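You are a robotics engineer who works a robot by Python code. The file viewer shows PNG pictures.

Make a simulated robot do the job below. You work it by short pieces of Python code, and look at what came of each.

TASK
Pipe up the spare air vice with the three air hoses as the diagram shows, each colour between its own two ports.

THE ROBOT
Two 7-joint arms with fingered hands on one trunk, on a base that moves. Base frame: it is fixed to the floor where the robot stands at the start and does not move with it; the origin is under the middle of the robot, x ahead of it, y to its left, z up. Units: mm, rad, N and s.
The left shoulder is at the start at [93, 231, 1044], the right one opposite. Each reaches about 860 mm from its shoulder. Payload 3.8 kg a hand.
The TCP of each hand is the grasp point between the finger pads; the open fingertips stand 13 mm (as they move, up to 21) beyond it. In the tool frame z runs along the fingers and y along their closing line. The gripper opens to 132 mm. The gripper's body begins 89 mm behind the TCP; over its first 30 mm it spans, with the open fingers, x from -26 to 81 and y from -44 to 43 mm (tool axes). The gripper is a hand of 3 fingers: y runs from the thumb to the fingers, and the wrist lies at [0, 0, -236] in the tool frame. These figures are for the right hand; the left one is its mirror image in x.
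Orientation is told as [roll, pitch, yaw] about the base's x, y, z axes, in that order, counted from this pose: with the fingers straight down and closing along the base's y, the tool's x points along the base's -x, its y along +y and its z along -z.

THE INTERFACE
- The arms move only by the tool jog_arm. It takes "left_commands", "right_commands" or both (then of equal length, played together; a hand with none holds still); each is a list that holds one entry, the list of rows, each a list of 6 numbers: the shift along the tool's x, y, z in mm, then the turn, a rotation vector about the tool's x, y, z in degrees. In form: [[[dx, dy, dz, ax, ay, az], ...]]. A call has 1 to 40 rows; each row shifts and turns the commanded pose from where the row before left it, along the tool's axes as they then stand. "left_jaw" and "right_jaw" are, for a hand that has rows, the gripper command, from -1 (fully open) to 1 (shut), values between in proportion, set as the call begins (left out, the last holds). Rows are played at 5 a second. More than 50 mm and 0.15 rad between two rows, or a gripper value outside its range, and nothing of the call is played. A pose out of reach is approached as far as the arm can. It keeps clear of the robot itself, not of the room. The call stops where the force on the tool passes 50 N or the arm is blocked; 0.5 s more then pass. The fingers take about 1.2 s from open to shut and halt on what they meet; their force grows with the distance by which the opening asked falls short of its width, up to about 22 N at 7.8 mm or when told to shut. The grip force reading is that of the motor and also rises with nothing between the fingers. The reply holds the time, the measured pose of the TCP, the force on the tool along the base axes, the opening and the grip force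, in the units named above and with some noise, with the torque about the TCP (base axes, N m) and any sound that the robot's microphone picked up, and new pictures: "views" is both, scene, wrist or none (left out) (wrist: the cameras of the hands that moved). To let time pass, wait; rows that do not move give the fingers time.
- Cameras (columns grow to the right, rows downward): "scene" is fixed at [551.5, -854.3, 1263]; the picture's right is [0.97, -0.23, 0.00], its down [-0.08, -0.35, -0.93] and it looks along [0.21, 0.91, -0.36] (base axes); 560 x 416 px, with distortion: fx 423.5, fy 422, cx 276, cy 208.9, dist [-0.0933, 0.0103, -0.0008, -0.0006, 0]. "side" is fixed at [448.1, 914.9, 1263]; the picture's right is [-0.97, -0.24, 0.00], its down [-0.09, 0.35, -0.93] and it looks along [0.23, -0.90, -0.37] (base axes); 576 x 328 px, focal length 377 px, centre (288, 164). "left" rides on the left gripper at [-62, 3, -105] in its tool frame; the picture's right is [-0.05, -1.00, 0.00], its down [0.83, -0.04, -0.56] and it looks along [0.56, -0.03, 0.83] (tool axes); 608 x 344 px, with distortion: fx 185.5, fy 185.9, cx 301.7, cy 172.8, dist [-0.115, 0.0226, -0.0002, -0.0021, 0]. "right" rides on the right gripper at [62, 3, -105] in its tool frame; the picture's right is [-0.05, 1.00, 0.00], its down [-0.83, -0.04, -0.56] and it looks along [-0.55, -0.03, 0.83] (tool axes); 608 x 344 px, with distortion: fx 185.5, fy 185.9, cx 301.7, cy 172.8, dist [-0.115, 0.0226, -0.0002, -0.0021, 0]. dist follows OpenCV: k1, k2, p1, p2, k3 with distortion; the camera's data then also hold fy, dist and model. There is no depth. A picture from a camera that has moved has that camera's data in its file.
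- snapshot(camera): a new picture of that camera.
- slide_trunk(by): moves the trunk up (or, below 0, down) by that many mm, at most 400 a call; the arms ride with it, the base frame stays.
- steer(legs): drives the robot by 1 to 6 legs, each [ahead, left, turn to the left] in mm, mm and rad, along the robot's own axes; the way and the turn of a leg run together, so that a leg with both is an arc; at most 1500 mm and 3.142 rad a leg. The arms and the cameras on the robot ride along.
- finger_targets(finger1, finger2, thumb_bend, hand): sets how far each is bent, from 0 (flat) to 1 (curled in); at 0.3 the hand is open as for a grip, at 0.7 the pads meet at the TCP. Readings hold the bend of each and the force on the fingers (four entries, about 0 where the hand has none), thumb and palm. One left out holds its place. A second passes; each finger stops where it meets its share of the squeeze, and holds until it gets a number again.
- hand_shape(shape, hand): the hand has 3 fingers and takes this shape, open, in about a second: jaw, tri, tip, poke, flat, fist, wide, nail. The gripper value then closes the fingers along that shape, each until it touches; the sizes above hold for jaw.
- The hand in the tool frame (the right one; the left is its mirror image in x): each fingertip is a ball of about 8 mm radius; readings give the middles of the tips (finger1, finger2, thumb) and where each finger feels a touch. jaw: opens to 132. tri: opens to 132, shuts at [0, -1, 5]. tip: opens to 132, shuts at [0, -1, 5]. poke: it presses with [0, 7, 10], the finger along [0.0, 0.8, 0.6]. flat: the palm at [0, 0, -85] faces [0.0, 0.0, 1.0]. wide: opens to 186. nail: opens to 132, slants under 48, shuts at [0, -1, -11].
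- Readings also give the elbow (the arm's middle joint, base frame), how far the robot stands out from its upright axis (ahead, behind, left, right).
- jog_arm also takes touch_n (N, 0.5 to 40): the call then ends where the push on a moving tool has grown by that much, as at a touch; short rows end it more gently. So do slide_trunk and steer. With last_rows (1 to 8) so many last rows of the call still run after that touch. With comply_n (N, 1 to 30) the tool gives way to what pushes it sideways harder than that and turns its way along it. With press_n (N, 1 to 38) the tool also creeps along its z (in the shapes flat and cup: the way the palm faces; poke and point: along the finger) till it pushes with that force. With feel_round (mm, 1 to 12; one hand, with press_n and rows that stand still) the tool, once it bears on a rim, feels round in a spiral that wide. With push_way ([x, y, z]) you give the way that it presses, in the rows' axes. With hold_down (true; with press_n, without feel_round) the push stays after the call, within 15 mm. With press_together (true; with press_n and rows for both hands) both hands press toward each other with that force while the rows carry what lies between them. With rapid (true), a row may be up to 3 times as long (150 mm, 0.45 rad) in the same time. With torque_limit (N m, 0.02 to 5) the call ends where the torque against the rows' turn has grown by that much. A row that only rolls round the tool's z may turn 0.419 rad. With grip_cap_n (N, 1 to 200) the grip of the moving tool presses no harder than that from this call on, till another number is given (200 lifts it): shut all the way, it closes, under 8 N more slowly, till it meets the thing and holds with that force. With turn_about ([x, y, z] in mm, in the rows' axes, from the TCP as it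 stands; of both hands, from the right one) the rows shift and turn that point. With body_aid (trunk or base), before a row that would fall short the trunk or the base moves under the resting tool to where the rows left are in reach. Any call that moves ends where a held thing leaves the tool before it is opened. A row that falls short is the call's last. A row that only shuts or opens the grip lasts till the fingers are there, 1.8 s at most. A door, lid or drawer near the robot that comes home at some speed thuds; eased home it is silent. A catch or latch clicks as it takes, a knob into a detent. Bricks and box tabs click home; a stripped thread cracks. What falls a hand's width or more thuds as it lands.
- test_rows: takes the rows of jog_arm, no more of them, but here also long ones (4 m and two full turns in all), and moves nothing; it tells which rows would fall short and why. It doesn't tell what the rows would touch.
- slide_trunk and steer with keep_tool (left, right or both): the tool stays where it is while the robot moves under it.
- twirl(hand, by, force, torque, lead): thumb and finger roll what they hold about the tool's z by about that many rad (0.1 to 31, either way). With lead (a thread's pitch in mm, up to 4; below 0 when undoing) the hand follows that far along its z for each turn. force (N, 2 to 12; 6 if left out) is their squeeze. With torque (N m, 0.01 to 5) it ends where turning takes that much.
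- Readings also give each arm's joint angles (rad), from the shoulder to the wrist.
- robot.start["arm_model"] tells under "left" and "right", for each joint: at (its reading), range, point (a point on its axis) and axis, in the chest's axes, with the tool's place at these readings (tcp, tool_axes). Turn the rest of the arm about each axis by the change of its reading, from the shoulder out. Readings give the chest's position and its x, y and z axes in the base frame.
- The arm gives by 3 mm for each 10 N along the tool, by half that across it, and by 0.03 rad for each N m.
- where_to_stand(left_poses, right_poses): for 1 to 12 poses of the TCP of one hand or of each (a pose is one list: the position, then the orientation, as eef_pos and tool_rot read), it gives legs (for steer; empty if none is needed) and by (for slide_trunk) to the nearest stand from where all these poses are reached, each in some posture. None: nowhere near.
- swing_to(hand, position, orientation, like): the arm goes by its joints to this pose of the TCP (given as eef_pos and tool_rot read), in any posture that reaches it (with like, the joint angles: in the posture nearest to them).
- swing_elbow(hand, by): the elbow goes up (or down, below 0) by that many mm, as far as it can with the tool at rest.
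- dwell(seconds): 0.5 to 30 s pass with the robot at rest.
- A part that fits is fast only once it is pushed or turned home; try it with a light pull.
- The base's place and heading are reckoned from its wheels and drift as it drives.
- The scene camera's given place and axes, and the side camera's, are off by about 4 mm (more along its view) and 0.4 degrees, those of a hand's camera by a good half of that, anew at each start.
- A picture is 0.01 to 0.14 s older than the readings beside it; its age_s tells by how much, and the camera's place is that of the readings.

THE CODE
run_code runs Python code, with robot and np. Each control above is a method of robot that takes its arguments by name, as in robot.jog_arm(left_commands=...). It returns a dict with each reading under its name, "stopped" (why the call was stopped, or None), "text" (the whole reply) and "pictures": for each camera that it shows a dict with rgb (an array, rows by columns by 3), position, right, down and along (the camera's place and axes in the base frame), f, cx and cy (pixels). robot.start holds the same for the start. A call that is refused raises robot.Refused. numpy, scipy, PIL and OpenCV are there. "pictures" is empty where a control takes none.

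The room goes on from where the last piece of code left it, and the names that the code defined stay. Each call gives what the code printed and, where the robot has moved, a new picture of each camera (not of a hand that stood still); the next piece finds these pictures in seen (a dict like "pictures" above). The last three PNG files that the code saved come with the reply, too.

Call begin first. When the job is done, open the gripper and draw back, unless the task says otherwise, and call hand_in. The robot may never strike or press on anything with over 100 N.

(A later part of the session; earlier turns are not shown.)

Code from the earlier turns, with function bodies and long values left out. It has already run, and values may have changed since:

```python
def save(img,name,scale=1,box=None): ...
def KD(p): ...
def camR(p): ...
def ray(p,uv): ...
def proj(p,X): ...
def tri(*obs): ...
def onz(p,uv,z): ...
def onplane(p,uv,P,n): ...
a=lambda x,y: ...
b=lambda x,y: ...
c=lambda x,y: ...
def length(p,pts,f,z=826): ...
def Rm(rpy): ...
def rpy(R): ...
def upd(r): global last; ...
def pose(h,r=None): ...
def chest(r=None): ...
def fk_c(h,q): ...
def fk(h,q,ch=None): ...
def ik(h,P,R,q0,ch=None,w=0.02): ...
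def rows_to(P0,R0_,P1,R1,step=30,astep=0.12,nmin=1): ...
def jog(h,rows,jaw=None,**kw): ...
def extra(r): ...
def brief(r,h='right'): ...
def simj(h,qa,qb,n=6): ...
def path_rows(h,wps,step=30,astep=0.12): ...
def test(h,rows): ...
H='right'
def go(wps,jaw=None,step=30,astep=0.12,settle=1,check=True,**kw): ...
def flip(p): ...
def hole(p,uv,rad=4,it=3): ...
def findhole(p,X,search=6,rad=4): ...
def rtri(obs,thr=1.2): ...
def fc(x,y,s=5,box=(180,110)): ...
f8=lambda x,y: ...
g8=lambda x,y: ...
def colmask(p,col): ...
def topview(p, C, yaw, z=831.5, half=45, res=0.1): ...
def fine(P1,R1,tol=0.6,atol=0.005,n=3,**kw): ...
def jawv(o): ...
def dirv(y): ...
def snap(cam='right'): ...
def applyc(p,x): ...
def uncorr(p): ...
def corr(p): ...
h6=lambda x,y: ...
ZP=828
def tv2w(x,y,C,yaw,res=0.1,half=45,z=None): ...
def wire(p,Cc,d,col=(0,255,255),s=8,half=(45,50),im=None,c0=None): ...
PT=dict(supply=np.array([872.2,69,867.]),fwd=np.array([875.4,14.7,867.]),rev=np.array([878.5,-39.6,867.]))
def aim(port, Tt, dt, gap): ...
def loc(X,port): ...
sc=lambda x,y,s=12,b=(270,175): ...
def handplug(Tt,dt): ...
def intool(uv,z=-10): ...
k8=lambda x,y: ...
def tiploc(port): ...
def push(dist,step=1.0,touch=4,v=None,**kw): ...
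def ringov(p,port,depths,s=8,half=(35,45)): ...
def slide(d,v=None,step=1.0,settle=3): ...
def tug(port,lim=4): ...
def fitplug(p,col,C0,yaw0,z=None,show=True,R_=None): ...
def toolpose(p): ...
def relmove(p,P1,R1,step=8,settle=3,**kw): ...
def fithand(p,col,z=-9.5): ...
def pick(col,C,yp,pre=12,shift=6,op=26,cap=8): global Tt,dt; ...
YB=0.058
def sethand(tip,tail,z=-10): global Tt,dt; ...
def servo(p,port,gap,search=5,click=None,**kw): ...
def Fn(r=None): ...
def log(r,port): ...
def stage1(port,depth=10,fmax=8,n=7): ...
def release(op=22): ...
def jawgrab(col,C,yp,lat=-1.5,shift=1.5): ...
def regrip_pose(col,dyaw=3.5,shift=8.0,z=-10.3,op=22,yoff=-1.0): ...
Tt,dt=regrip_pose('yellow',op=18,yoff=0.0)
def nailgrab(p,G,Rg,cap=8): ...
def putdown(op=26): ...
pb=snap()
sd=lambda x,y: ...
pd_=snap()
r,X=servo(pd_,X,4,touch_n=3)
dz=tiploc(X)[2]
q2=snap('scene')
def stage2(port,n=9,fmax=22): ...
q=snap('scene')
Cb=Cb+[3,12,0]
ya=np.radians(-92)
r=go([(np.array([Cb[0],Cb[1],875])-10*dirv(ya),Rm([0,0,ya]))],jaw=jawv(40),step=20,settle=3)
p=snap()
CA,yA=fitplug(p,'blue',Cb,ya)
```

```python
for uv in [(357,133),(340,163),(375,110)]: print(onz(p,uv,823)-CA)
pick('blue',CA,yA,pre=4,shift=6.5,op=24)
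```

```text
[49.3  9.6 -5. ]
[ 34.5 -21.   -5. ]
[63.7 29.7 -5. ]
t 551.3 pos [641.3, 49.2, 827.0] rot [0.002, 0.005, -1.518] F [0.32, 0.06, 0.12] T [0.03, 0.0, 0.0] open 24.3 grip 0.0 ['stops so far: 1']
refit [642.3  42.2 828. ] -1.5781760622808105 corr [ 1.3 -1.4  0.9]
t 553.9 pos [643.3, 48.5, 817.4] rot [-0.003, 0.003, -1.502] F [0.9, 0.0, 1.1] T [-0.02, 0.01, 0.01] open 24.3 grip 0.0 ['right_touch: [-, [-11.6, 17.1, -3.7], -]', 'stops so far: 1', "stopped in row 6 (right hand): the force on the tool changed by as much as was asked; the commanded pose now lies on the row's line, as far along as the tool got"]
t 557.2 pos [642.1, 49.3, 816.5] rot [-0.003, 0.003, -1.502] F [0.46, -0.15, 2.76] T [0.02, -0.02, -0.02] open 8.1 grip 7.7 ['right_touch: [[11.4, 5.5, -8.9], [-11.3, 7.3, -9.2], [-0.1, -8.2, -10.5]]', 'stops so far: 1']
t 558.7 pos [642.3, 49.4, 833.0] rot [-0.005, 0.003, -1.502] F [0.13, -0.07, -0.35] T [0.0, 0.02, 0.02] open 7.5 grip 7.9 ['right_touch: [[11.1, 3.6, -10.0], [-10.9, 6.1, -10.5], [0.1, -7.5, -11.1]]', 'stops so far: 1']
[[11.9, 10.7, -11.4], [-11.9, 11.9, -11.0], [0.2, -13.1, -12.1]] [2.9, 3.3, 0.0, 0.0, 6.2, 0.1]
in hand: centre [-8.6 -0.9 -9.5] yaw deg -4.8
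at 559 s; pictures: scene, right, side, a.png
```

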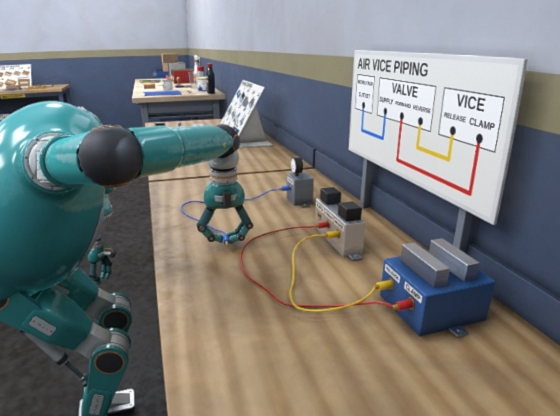

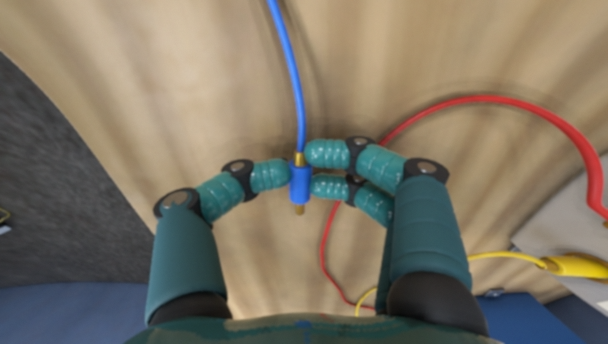

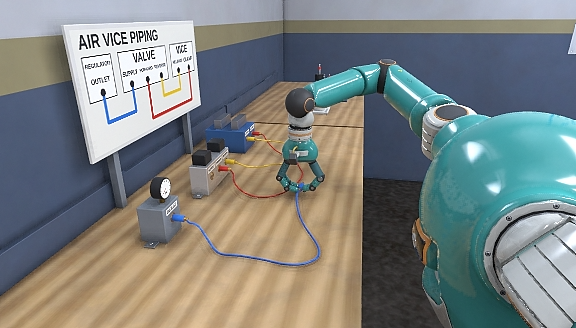

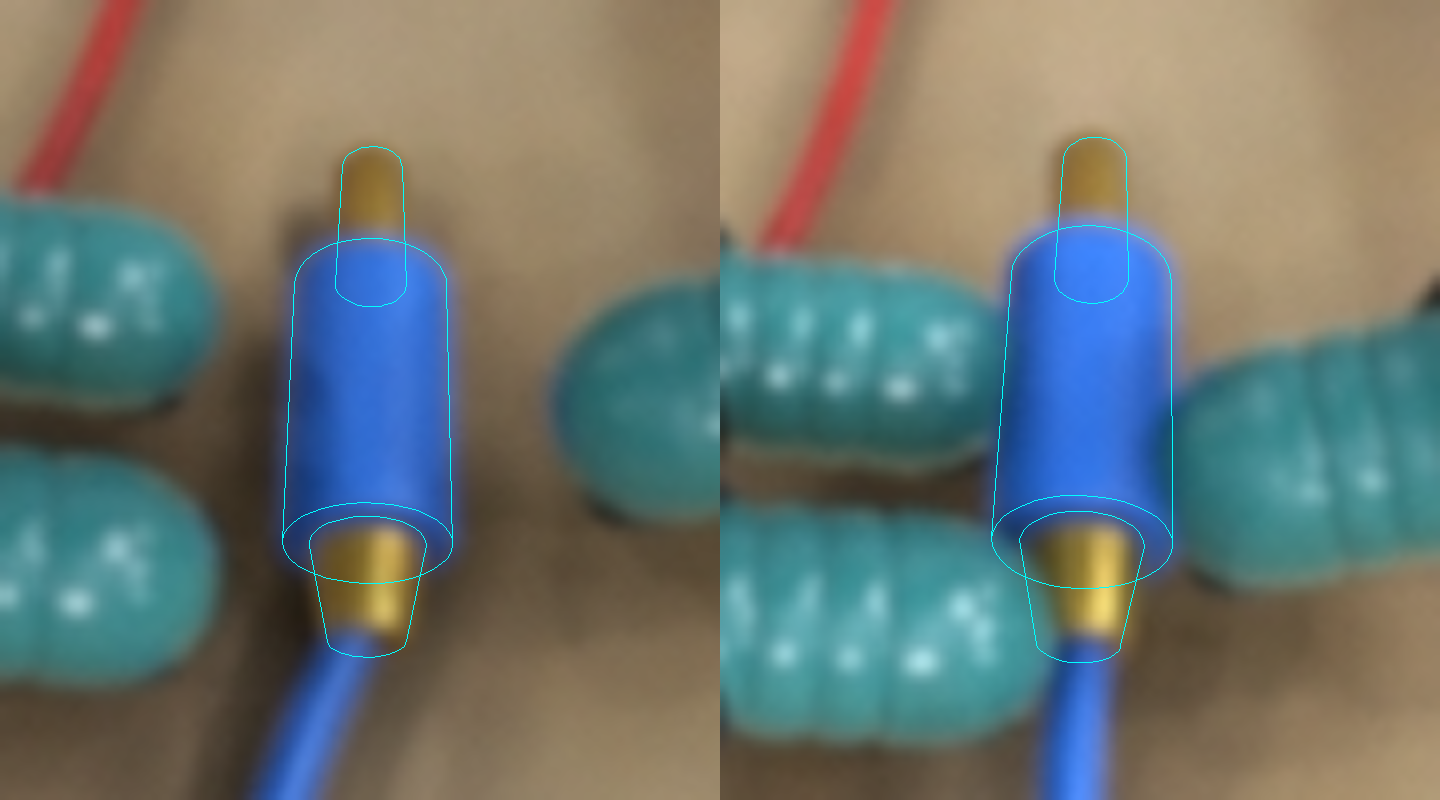

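```python
PT['supply']=np.array([874,79,866.])
P1,R1=aim(PT['supply'],Tt,dt,45)
r=go([([655,55,880],Rm([0,0,-1.3])),([735,85,892],Rm([0,0,-0.4])),(P1+[0,20,25],R1)],step=12,astep=0.07,settle=3);brief(r);pa=snap()
h=findhole(pa,PT['supply'],search=8,rad=3.3);X=onz(pa,h,866);print(X)
P1,R1=aim(X,Tt,dt,22)
r=go([(P1+[0,0,6],R1)],step=8,astep=0.06,settle=3);brief(r);pb=snap()
hs=[(p_,findhole(p_,X,search=5,rad=3.5)) for p_ in (pa,pb)];print(tri(*hs),[onz(*o,866) for o in hs])
save(flip(pb),'a.png',8,(230,70,380,210))
```

```text
t 564.6 pos [794.2, 94.2, 879.6] rot [-0.008, -0.001, 0.143] F [-0.02, -0.16, -0.2] T [0.02, 0.02, 0.0] open 7.5 grip 8.0 ['right_touch: [[10.8, 4.2, -10.3], [-11.5, 5.6, -10.6], [0.1, -7.5, -10.6]]', 'stops so far: 1']
[878.1  84.5 866. ]
t 566.3 pos [822.4, 83.0, 862.2] rot [0.001, -0.002, 0.142] F [0.22, 0.18, -0.23] T [0.01, 0.01, 0.01] open 7.5 grip 7.5 ['right_touch: [[11.1, 4.6, -9.9], [-11.3, 6.3, -10.8], [0.3, -7.0, -10.6]]', 'stops so far: 1']
(array([883.7,  84.1, 861.2]), array([0.1, 0.1])) [array([878.1,  84.5, 866. ]), array([877.9,  83.8, 866. ])]
at 566 s; pictures: scene, right, side, a.png
```

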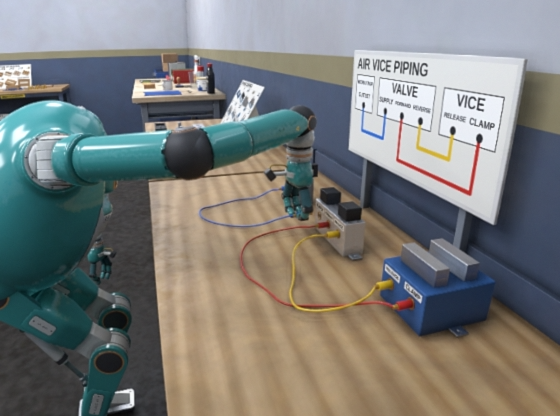

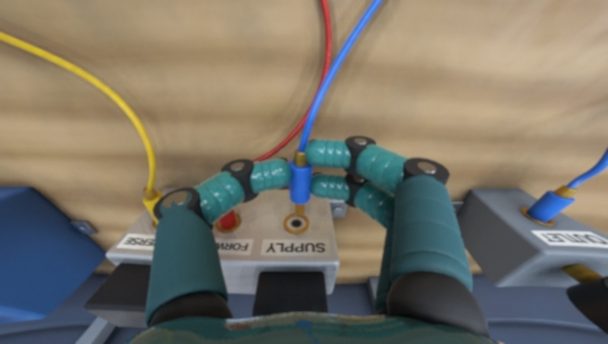

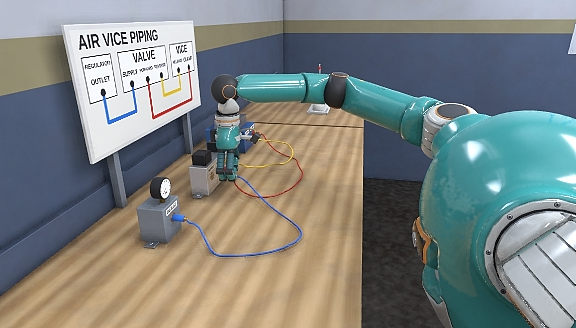

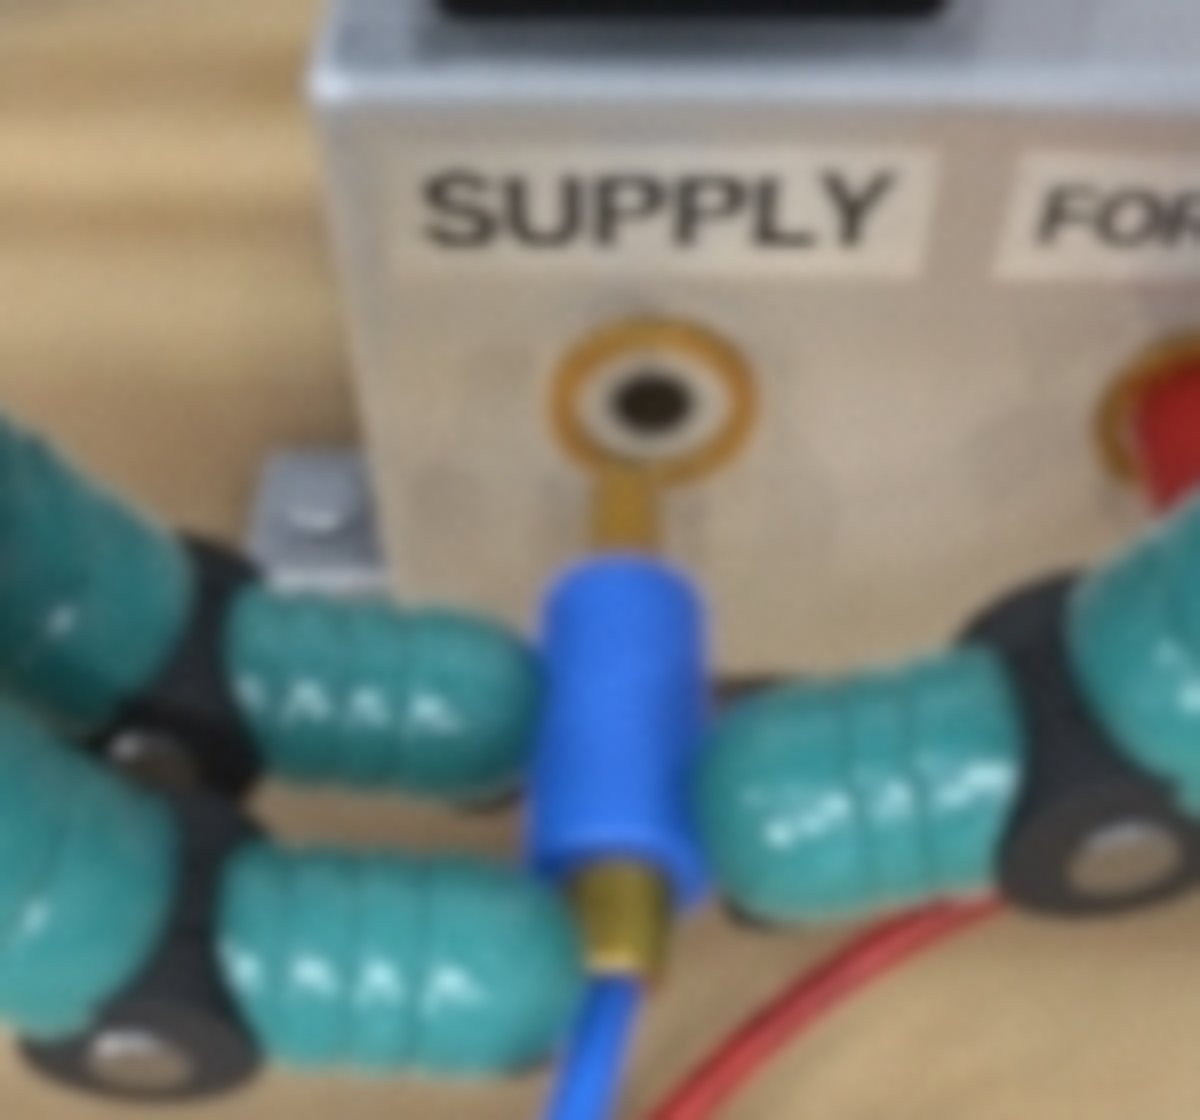

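```python
sethand((625,487),(620,965),-10.7)
PT['supply']=np.array([878.3,84,865.6])
r,X=servo(pb,PT['supply'],13,touch_n=3);pd_=snap()
r,X=servo(pd_,X,4,touch_n=3);brief(r);PT['supply']=X;log(r,X)
p=snap();save(flip(p),'b.png',10,(255,90,355,200))
dz=tiploc(X)[2]
if abs(dz)>0.8: r=slide(-dz*0.6,v=[0,0,1],settle=1)
if not r['stopped']: r=stage1(PT['supply'],depth=7,n=7)
p=snap();save(flip(p),'a.png',8,(230,90,380,210))
```

```text
Tt [-35.4  -2.6 -10.7] len 47.3 yaw -3.7
hole seen [878.4  83.8 865.6] off [ 0.1 -0.2  0. ]
hole seen [878.4  85.1 865.6] off [-0.   1.3  0. ]
t 568.7 pos [840.9, 81.5, 853.2] rot [-0.007, 0.003, 0.12] F [0.17, 0.05, -0.17] T [-0.02, 0.01, -0.01] open 7.5 grip 7.6 ['right_touch: [[10.7, 3.6, -10.3], [-10.8, 6.3, -10.4], [-0.4, -6.8, -10.9]]', 'stops so far: 1']
  tip [-2.1 -1.8 -1.8] F [0.17, 0.05, -0.17] T [-0.02, 0.01, -0.01] ['right_touch: [[10.7, 3.6, -10.3], [-10.8, 6.3, -10.4], [-0.4, -6.8, -10.9]]']
  tip [-1.7 -3.3 -0.1] F [0.3, 0.07, -0.16] T [0.0, 0.02, 0.04] ['right_touch: [[11.4, 3.9, -9.4], [-10.7, 5.1, -10.7], [0.5, -6.8, -11.0]]']
  tip [ 1.  -2.3  0.7] F [-0.08, -0.03, -0.05] T [0.0, 0.02, -0.03] ['right_touch: [[10.4, 3.9, -9.6], [-10.7, 4.3, -10.8], [-0.7, -7.8, -10.3]]']
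  tip [ 1.3 -2.5  0.3] F [-2.34, -0.07, -0.43] T [-0.04, -0.04, -0.02] ['right_touch: [[10.5, 4.2, -9.2], [-11.2, 6.7, -10.5], [0.2, -7.9, -11.6]]']
  tip [ 5.5 -1.7  0.5] F [-4.73, -0.53, 0.04] T [0.01, -0.03, 0.0] ['right_touch: [[10.2, 3.9, -9.9], [-10.9, 5.8, -10.2], [-0.6, -8.2, -10.8]]']
  tip [ 6.6 -2.3  1.9] F [-3.41, -0.53, -0.11] T [-0.04, -0.02, -0.01] ['right_touch: [[10.6, 4.1, -9.7], [-10.8, 6.0, -10.0], [0.5, -8.4, -11.3]]']
  tip [ 7.7 -3.2 -0.2] F [-4.15, 0.03, 0.44] T [0.03, -0.05, -0.04] ['right_touch: [[10.9, 3.9, -9.5], [-10.8, 6.1, -11.0], [-0.5, -7.1, -11.1]]']
at 575 s; pictures: scene, right, side, b.png, a.png
```

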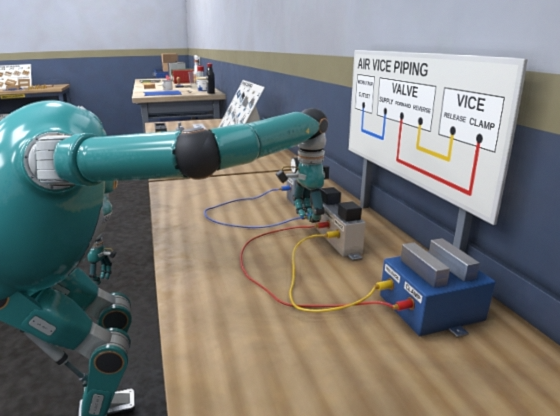

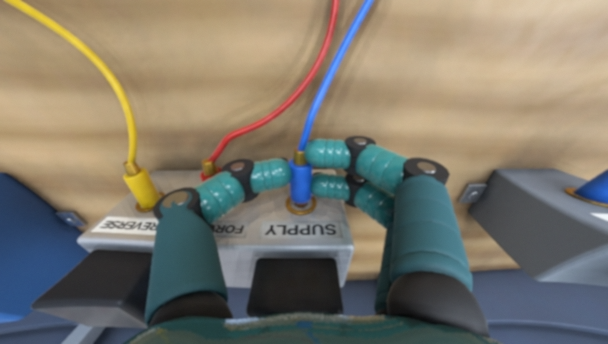

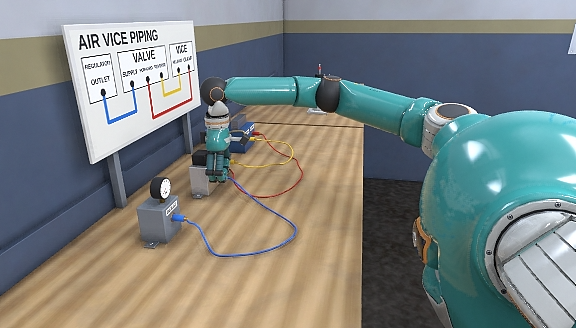

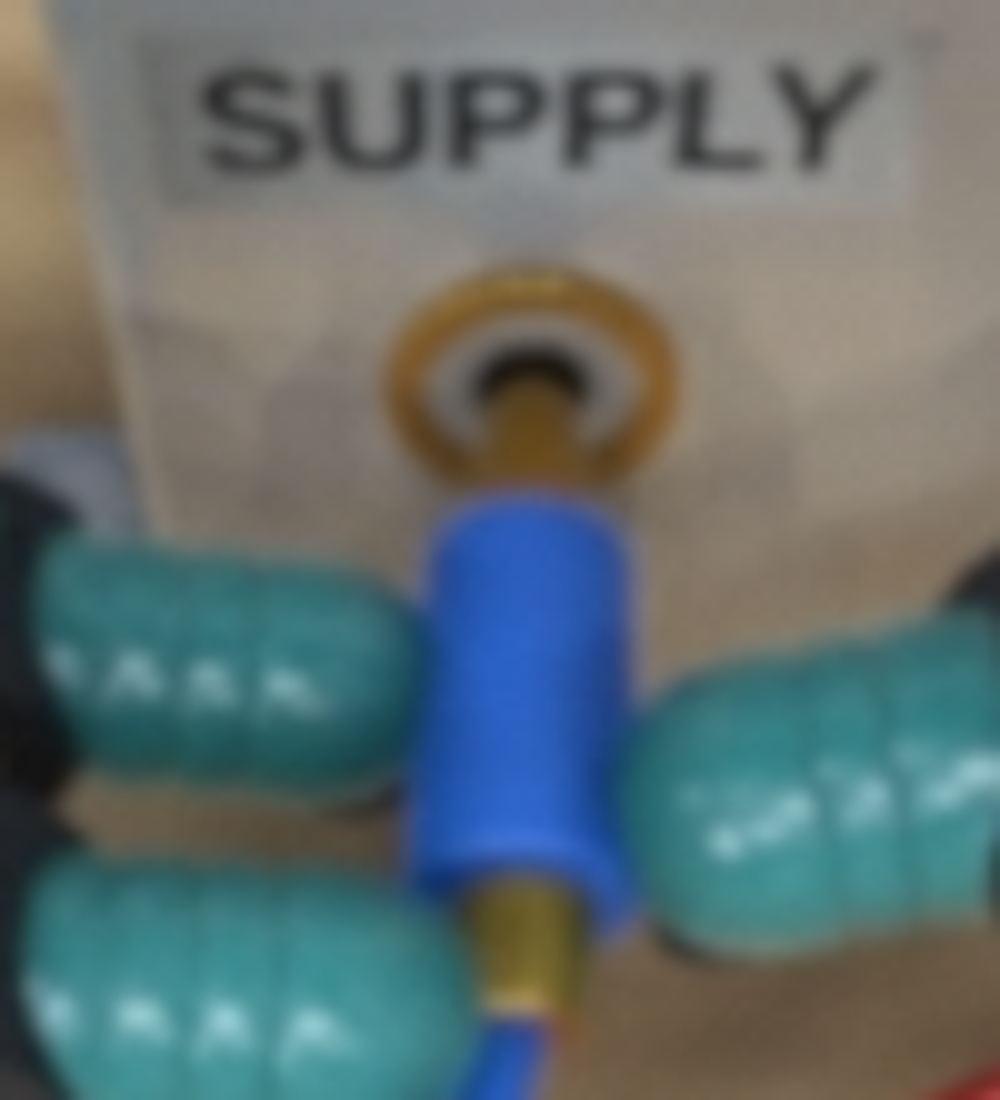

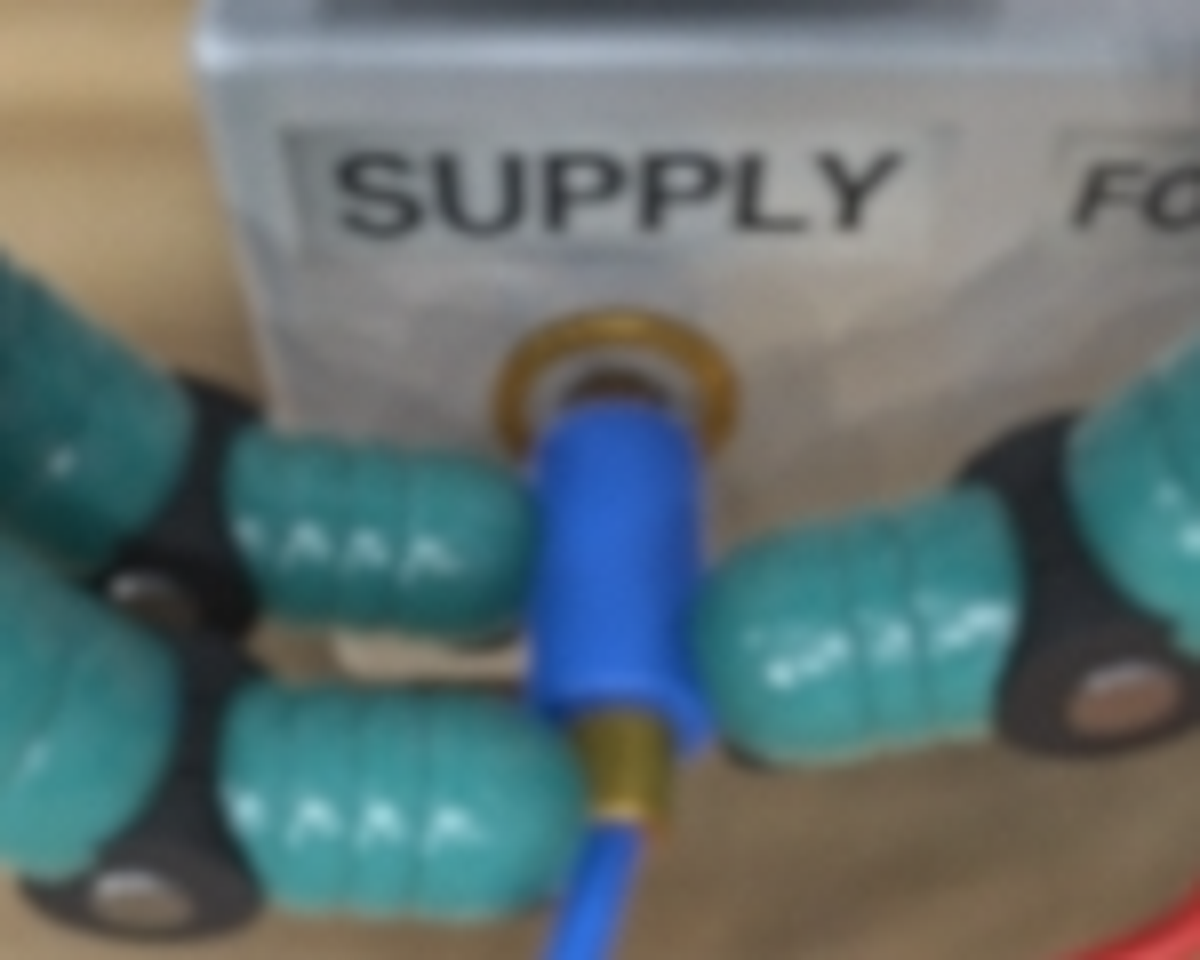

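```python
print(stage2(PT['supply']))
```

```text
tip [ 7.7 -3.4 -0.3] F [-4.35, 0.16, -0.05] T [-0.03, -0.06, 0.01] ['right_touch: [[10.9, 3.8, -10.7], [-11.2, 6.0, -10.5], [0.5, -7.3, -10.7]]']
  tip [ 7.4 -2.9 -0.3] F [-6.89, 0.13, 0.24] T [0.02, -0.08, 0.03] ['right_touch: [[10.2, 3.6, -10.2], [-11.0, 6.6, -10.8], [0.3, -6.2, -9.7]]']
  tip [ 8.7 -2.5 -0.1] F [-9.09, -1.08, -0.08] T [0.0, -0.1, -0.05] ['right_touch: [[10.6, 4.6, -10.3], [-10.1, 5.8, -11.2], [0.0, -7.5, -10.3]]']
  tip [10.6 -1.6  0.2] F [-13.01, -2.31, 0.61] T [0.04, -0.12, -0.01] ['right_touch: [[10.8, 3.8, -10.1], [-11.0, 6.4, -10.8], [-0.2, -6.6, -10.4]]']
  tip [12.4 -2.4 -0.4] F [-11.59, -1.29, 0.15] T [0.01, -0.06, 0.05] ['right_touch: [[10.7, 4.4, -10.2], [-11.4, 6.2, -10.2], [-0.2, -6.9, -10.4]]']
  tip [14.1 -3.6  0.4] F [-11.85, -0.44, -0.08] T [0.01, -0.08, -0.04] ['right_touch: [[11.9, 4.4, -10.5], [-10.5, 5.5, -10.4], [-0.4, -6.3, -10.9]]', 'heard: snap']
  tip [13.9 -3.6  0.2] F [-7.14, -2.01, 1.25] []
  tip [13.7 -3.6  0.4] F [-5.06, -1.12, -0.01] []
  tip [13.6 -3.6  0.5] F [-2.04, -1.42, 0.02] []
  tip [13.7 -2.9  1.3] F [2.19, -0.8, -0.03] []
  tip [13.2 -2.5  0.9] F [4.73, -1.46, 0.93] []
  tip [14.6 -2.3  0.1] F [0.28, -2.28, 0.72] T [0.04, -0.05, -0.04] ['right_touch: [[10.9, 4.2, -10.5], [-11.3, 6.2, -9.7], [-0.1, -8.0, -10.9]]']
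True
at 588 s; pictures: scene, right, side, a.png
```

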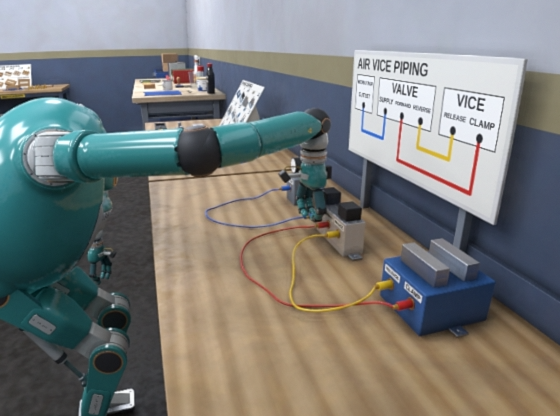

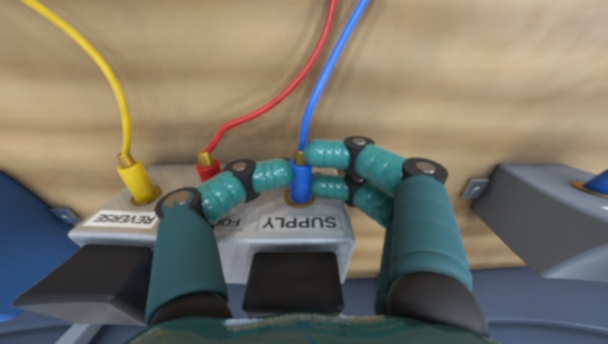

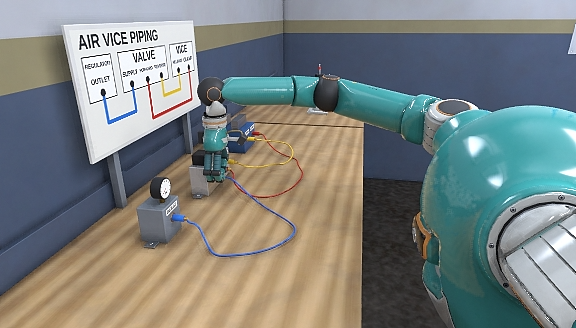

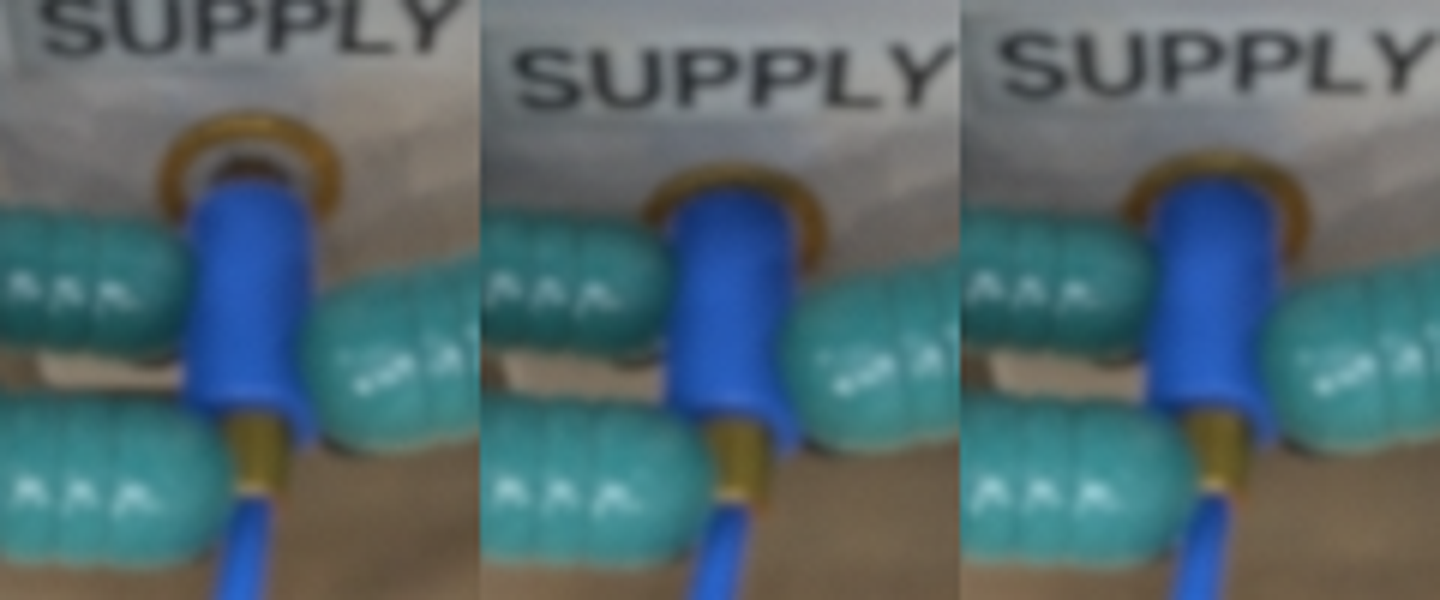

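```python
p=release(op=18)
RB=Rm([0,0,YB])
r=go([([815,30,925],RB)],step=12,settle=1)
r=go([([825,30,930],RB)],jaw=-1,step=12,settle=6);brief(r)
pv=snap();save(flip(pv),'a.png',6,(200,110,410,220))
r=go([([790,160,950],RB),([800,305,935],RB)],step=20,settle=3);po=snap()
save(flip(po),'b.png',6,(220,90,390,220))
```

```text
t 590.2 pos [857.0, 82.4, 854.6] rot [-0.006, 0.004, 0.122] F [-0.09, -0.65, 0.1] T [0.02, -0.01, 0.01] open 18.8 grip 0.0 ['stops so far: 1']
t 593.0 pos [832.6, 80.6, 905.6] rot [-0.006, 0.002, 0.124] F [0.0, -0.4, -0.6] T [0.0, 0.0, 0.01] open 18.8 grip 0.0 ['stops so far: 1']
t 596.1 pos [826.6, 30.7, 930.9] rot [0.0, 0.003, 0.055] F [-0.03, 0.07, 0.1] T [-0.01, 0.02, 0.01] open 132.0 grip 0.0 ['stops so far: 1']
at 600 s; pictures: scene, right, side, a.png, b.png
```

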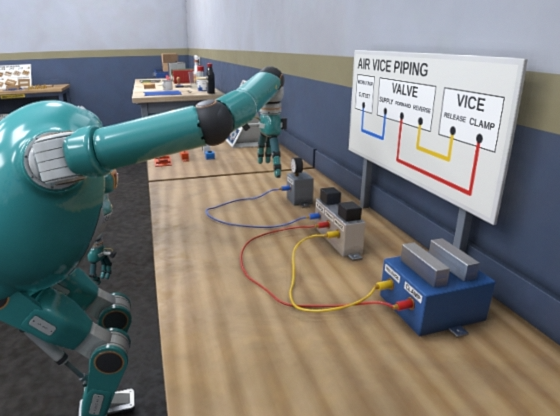

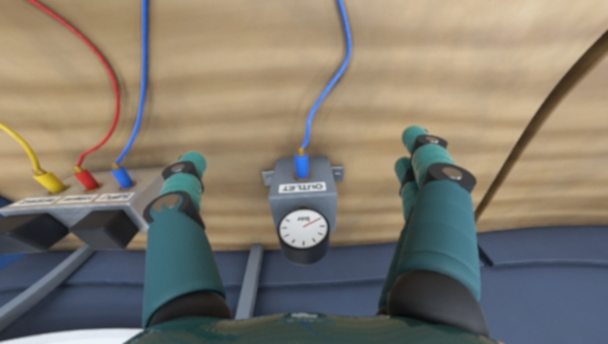

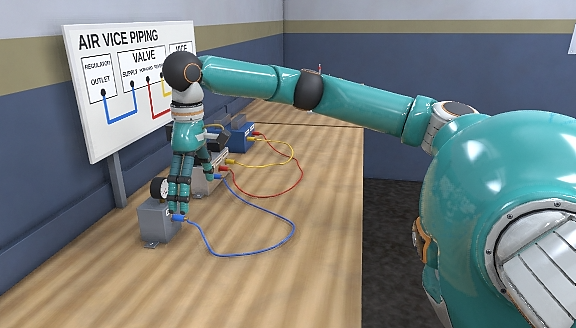

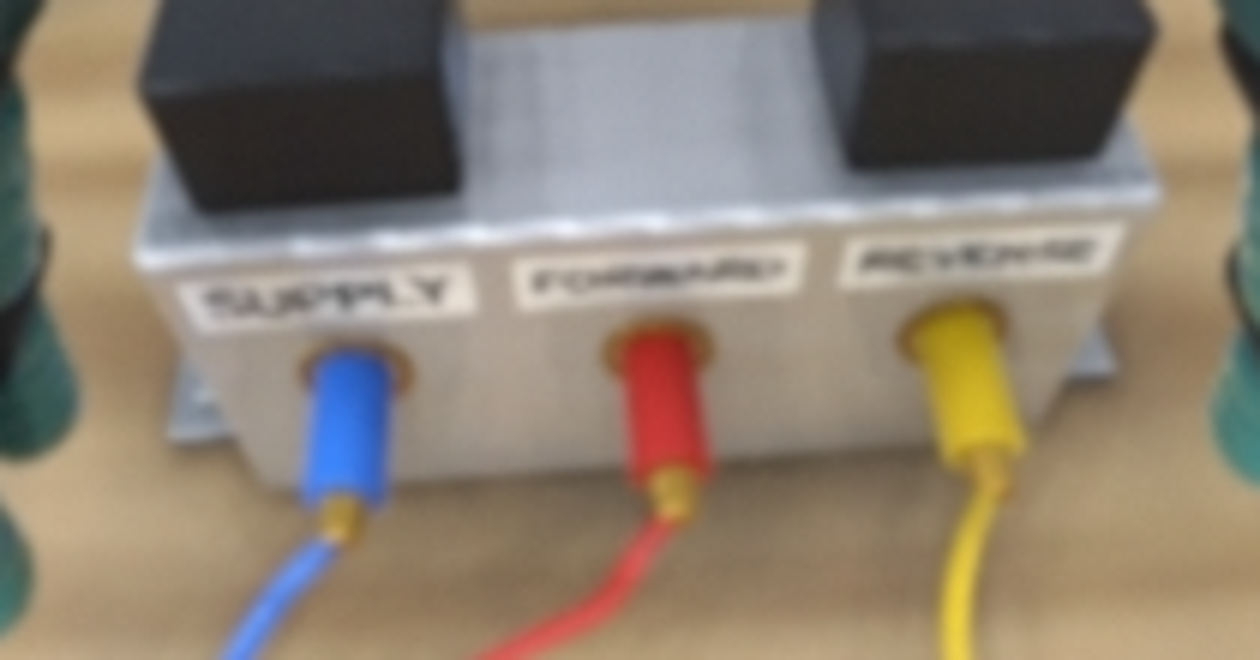

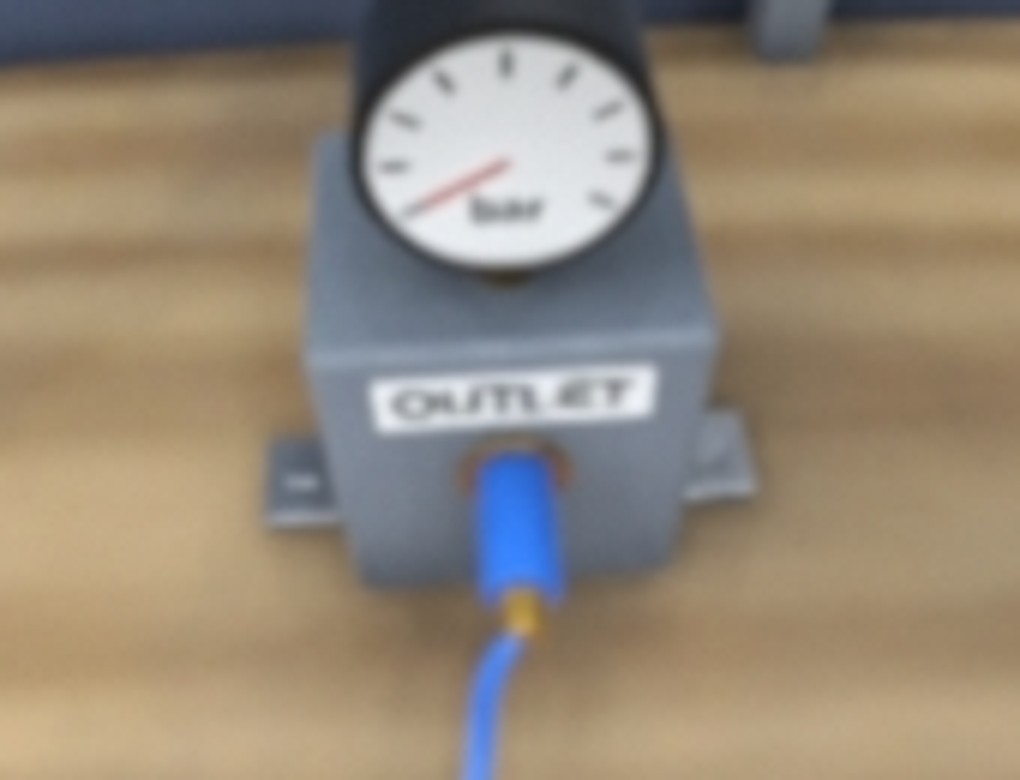

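```python
r=go([([740,200,990],RB),([730,-20,990],RB)],step=25,settle=1)
r=upd(robot.steer(legs=[[0,-220,0]]));print(r['robot x, y, heading'])
r=go([([840,-280,940],RB)],step=20,settle=3);brief(r)
pv=snap();save(flip(pv),'a.png',6,(200,110,410,230))
r=go([([740,-200,1000],RB),([600,-60,1050],RB)],step=25,settle=1)
r=upd(robot.steer(legs=[[-150,0,0]]));brief(r)
r=jog('left',[[0.]*6]*6,jaw=-1)
r=upd(robot.dwell(seconds=3));print(r['text'])
q=snap('scene');save(q['rgb'],'b.png',3.5,(170,40,540,360))
q=snap('side');save(q['rgb'],'c.png',4,(50,10,370,290))
```

```text
[212.5, 106.2, 0.076]
t 608.0 pos [839.3, -279.6, 940.5] rot [0.001, -0.003, 0.056] F [0.48, -0.25, 0.27] T [0.02, -0.01, -0.01] open 132.0 grip 0.2 ['stops so far: 1']
t 613.4 pos [454.8, -70.8, 1052.0] rot [0.001, 0.005, 0.063] F [1.1, 0.2, -0.1] T [-0.01, 0.03, 0.0] open 132.0 grip 0.0 ['stops so far: 1']
t: 618.8
left_eef_pos: [55.0, 517.4, 376.7]
left_tool_rot: [0.004, -0.003, -0.43]
left_ft_force: [-0.3, -0.5, 0.2]
left_mean force: [0.05, 0.12, 0.08]
left_torque: [0.02, -0.01, 0.01]
left_opening: 131.5
left_grasp_force: 0.1
left_shape: jaw
left_bend: [0.3, 0.3, 0.3]
left_finger forces: [0.0, 0.1, 0.0, 0.0, 0.0, 0.0]
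left_fingertips: [[-11.9, 74.4, 4.7], [12.0, 73.8, 4.7], [0.5, -75.2, 3.4]]
left_joint angles: [-0.297, 0.976, -0.532, 1.731, -2.859, 0.525, -1.316]
left_elbow: [-50.4, 587.6, 887.5]
right_eef_pos: [453.6, -71.4, 1051.1]
right_tool_rot: [0.001, 0.005, 0.063]
right_ft_force: [0.9, -0.2, -0.2]
right_mean force: [-0.02, 0.0, -0.02]
right_torque: [-0.01, -0.06, 0.01]
right_opening: 132.0
right_grasp_force: 0.0
right_shape: nail
right_bend: [0.3, 0.3, 0.3]
right_finger forces: [0.0, 0.1, 0.1, 0.0, 0.1, 0.1]
right_fingertips: [[12.4, 74.3, 5.6], [-12.2, 74.1, 5.2], [0.6, -76.0, 3.3]]
right_joint angles: [2.438, 1.408, -1.1, 2.035, 2.222, -1.911, -0.23]
right_elbow: [385.2, -336.6, 1173.1]
trunk travel left (down, up): [-328.0, 154.0]
robot x, y, heading: [60.7, 97.5, 0.071]
stands out: [422.0, 283.0, 576.0, 524.0]
chest position: [115.1, 99.8, 1026.6]
chest axes: [[0.8573, 0.0617, -0.5111], [-0.0718, 0.9974, 0.0], [0.5097, 0.0367, 0.8596]]
stops so far: 1
at 619 s; pictures: scene, right, left, side, a.png, b.png, c.png
```

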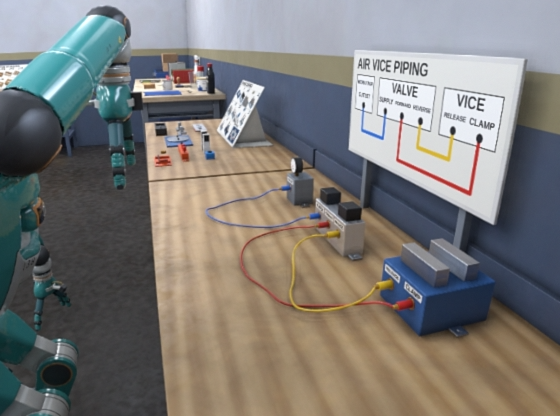

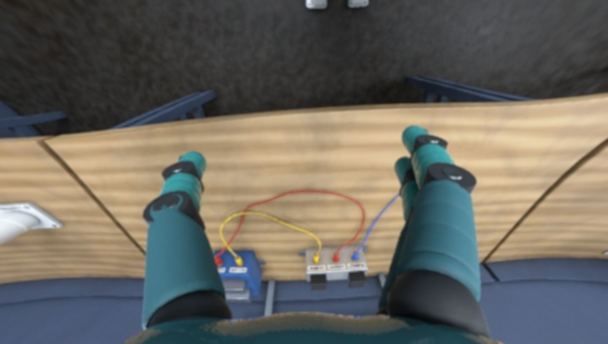

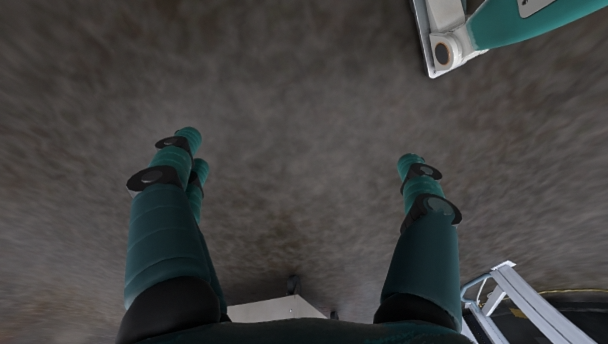

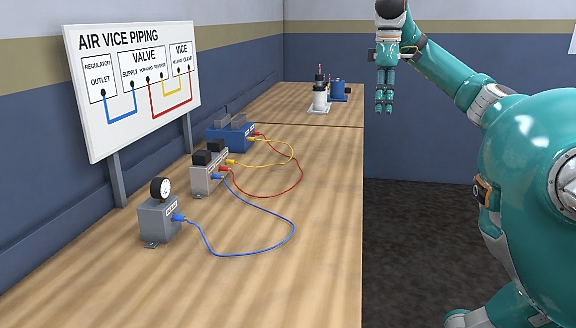

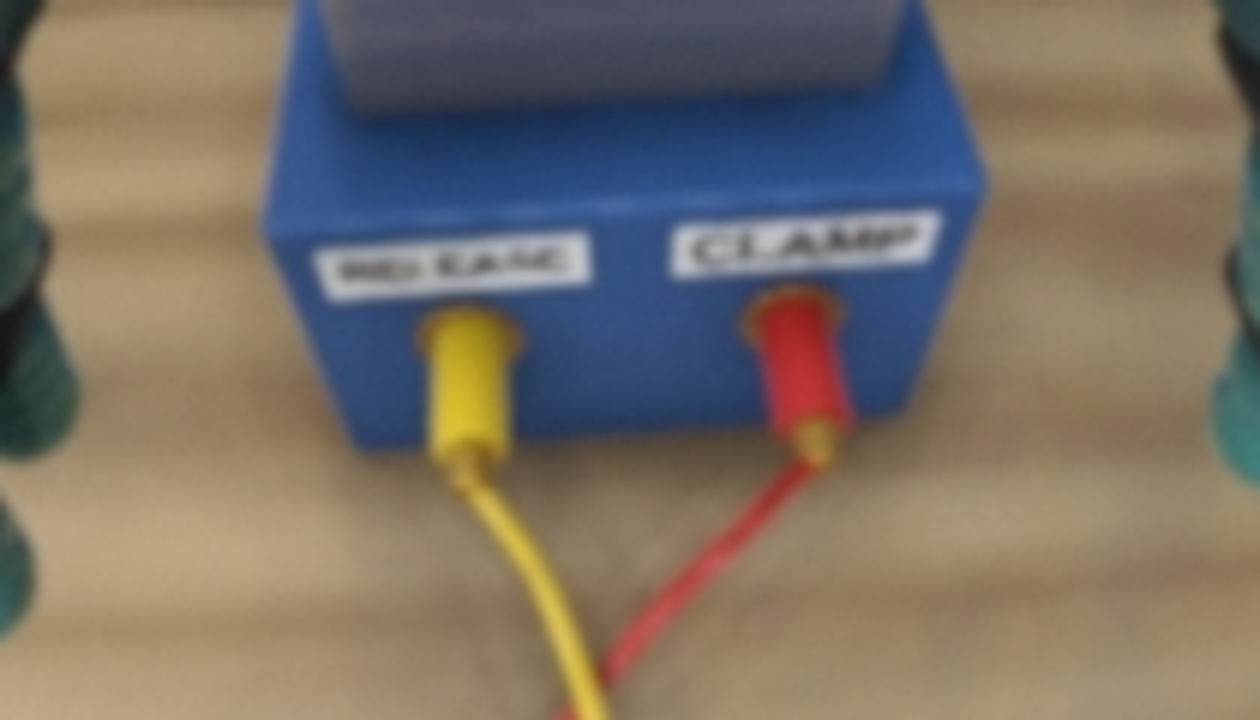

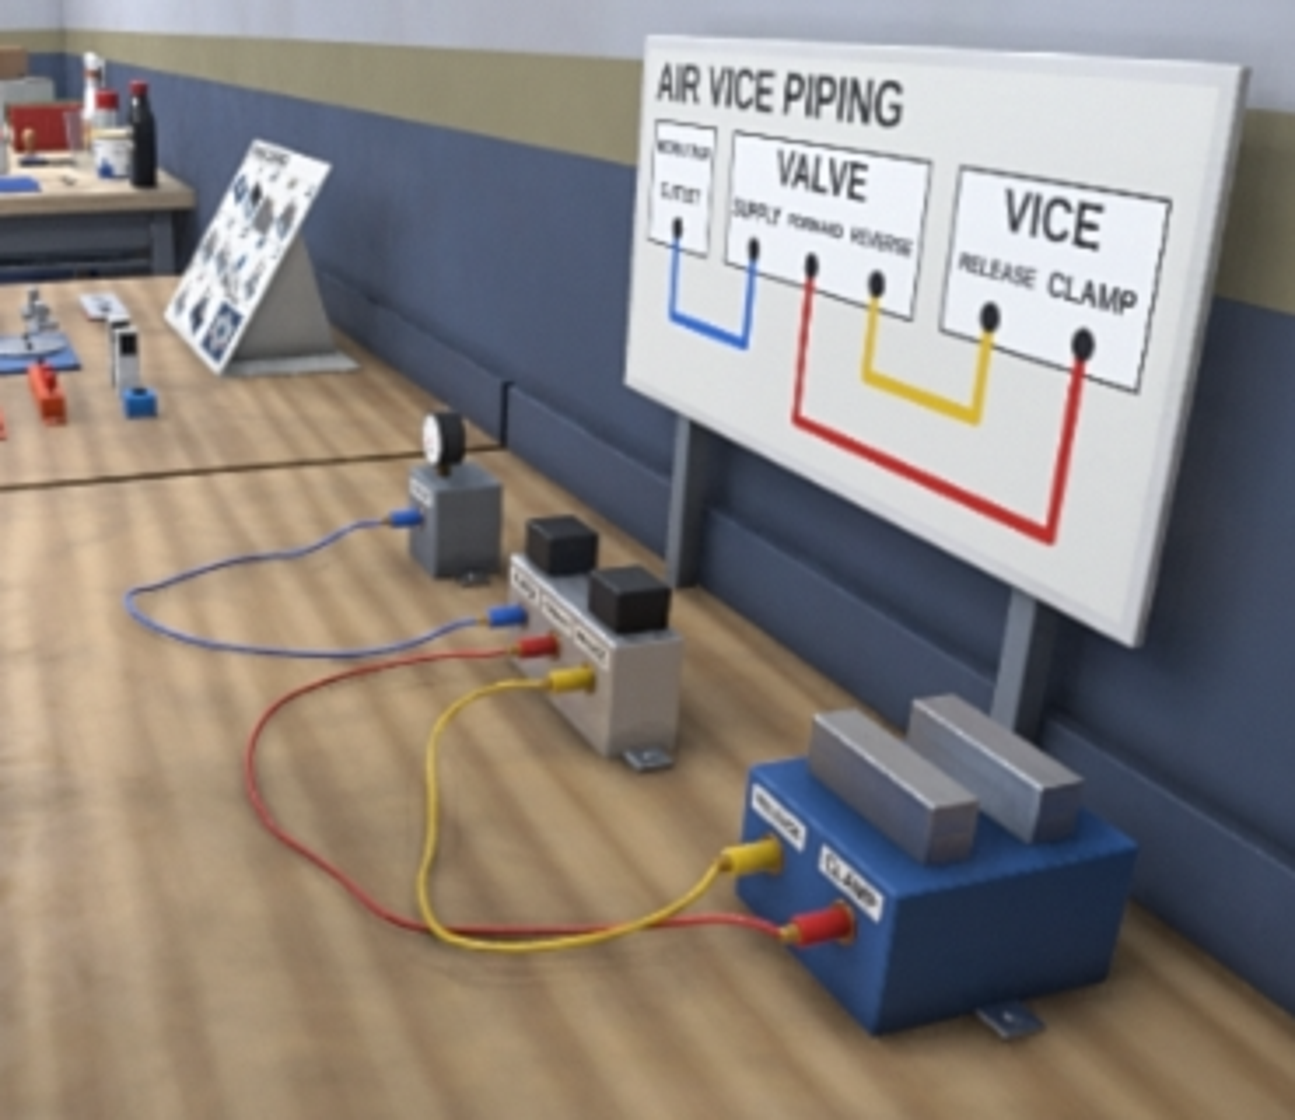

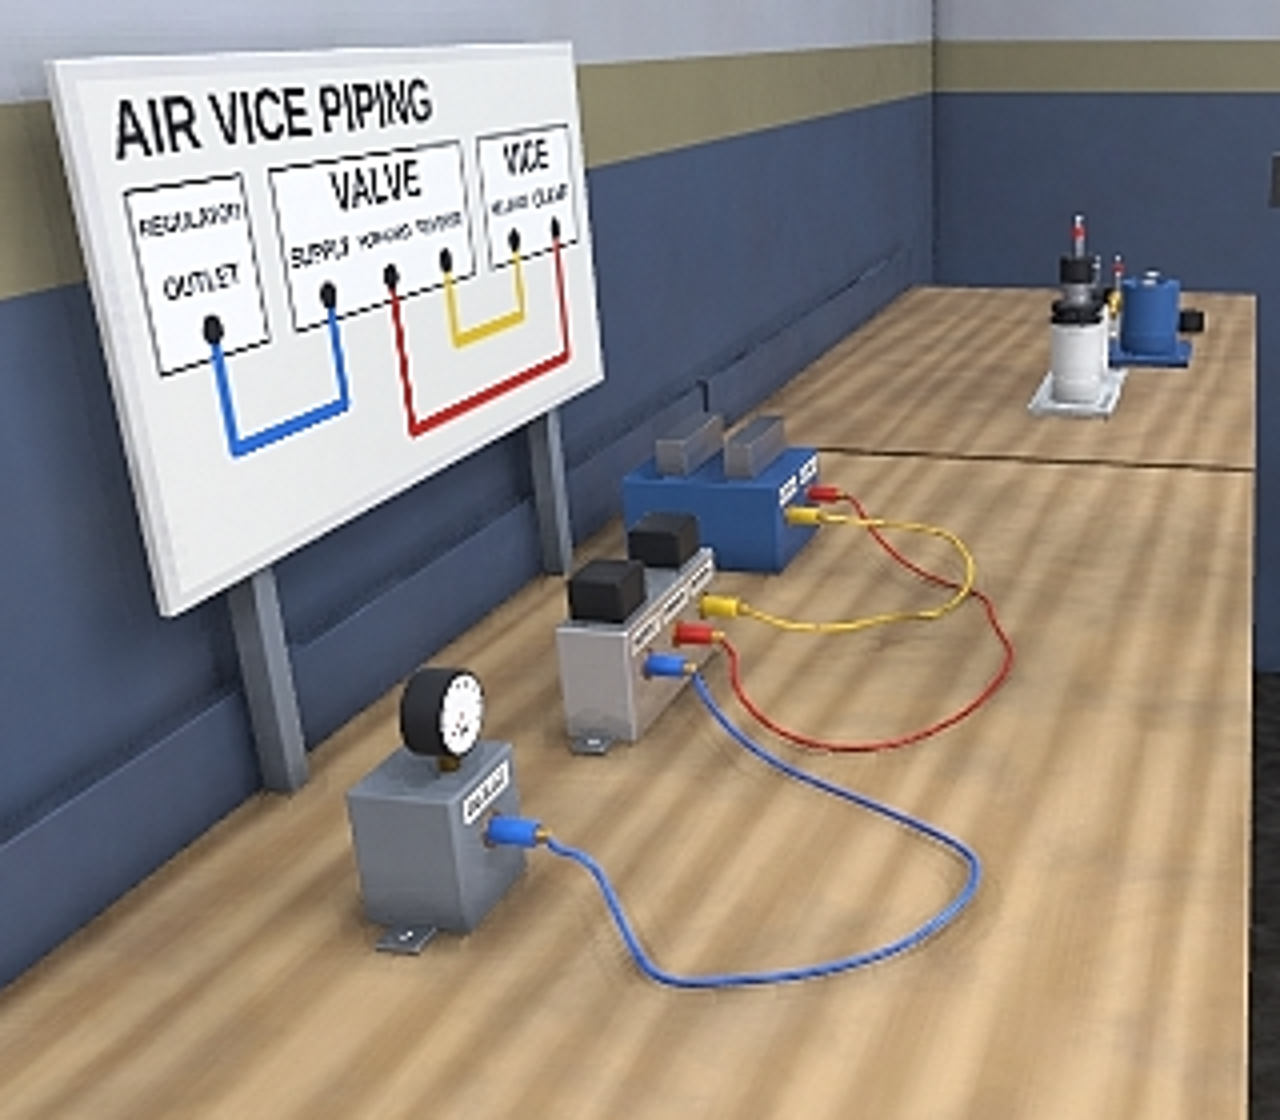

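Request:
hand_in()

```text
Handed in.
```

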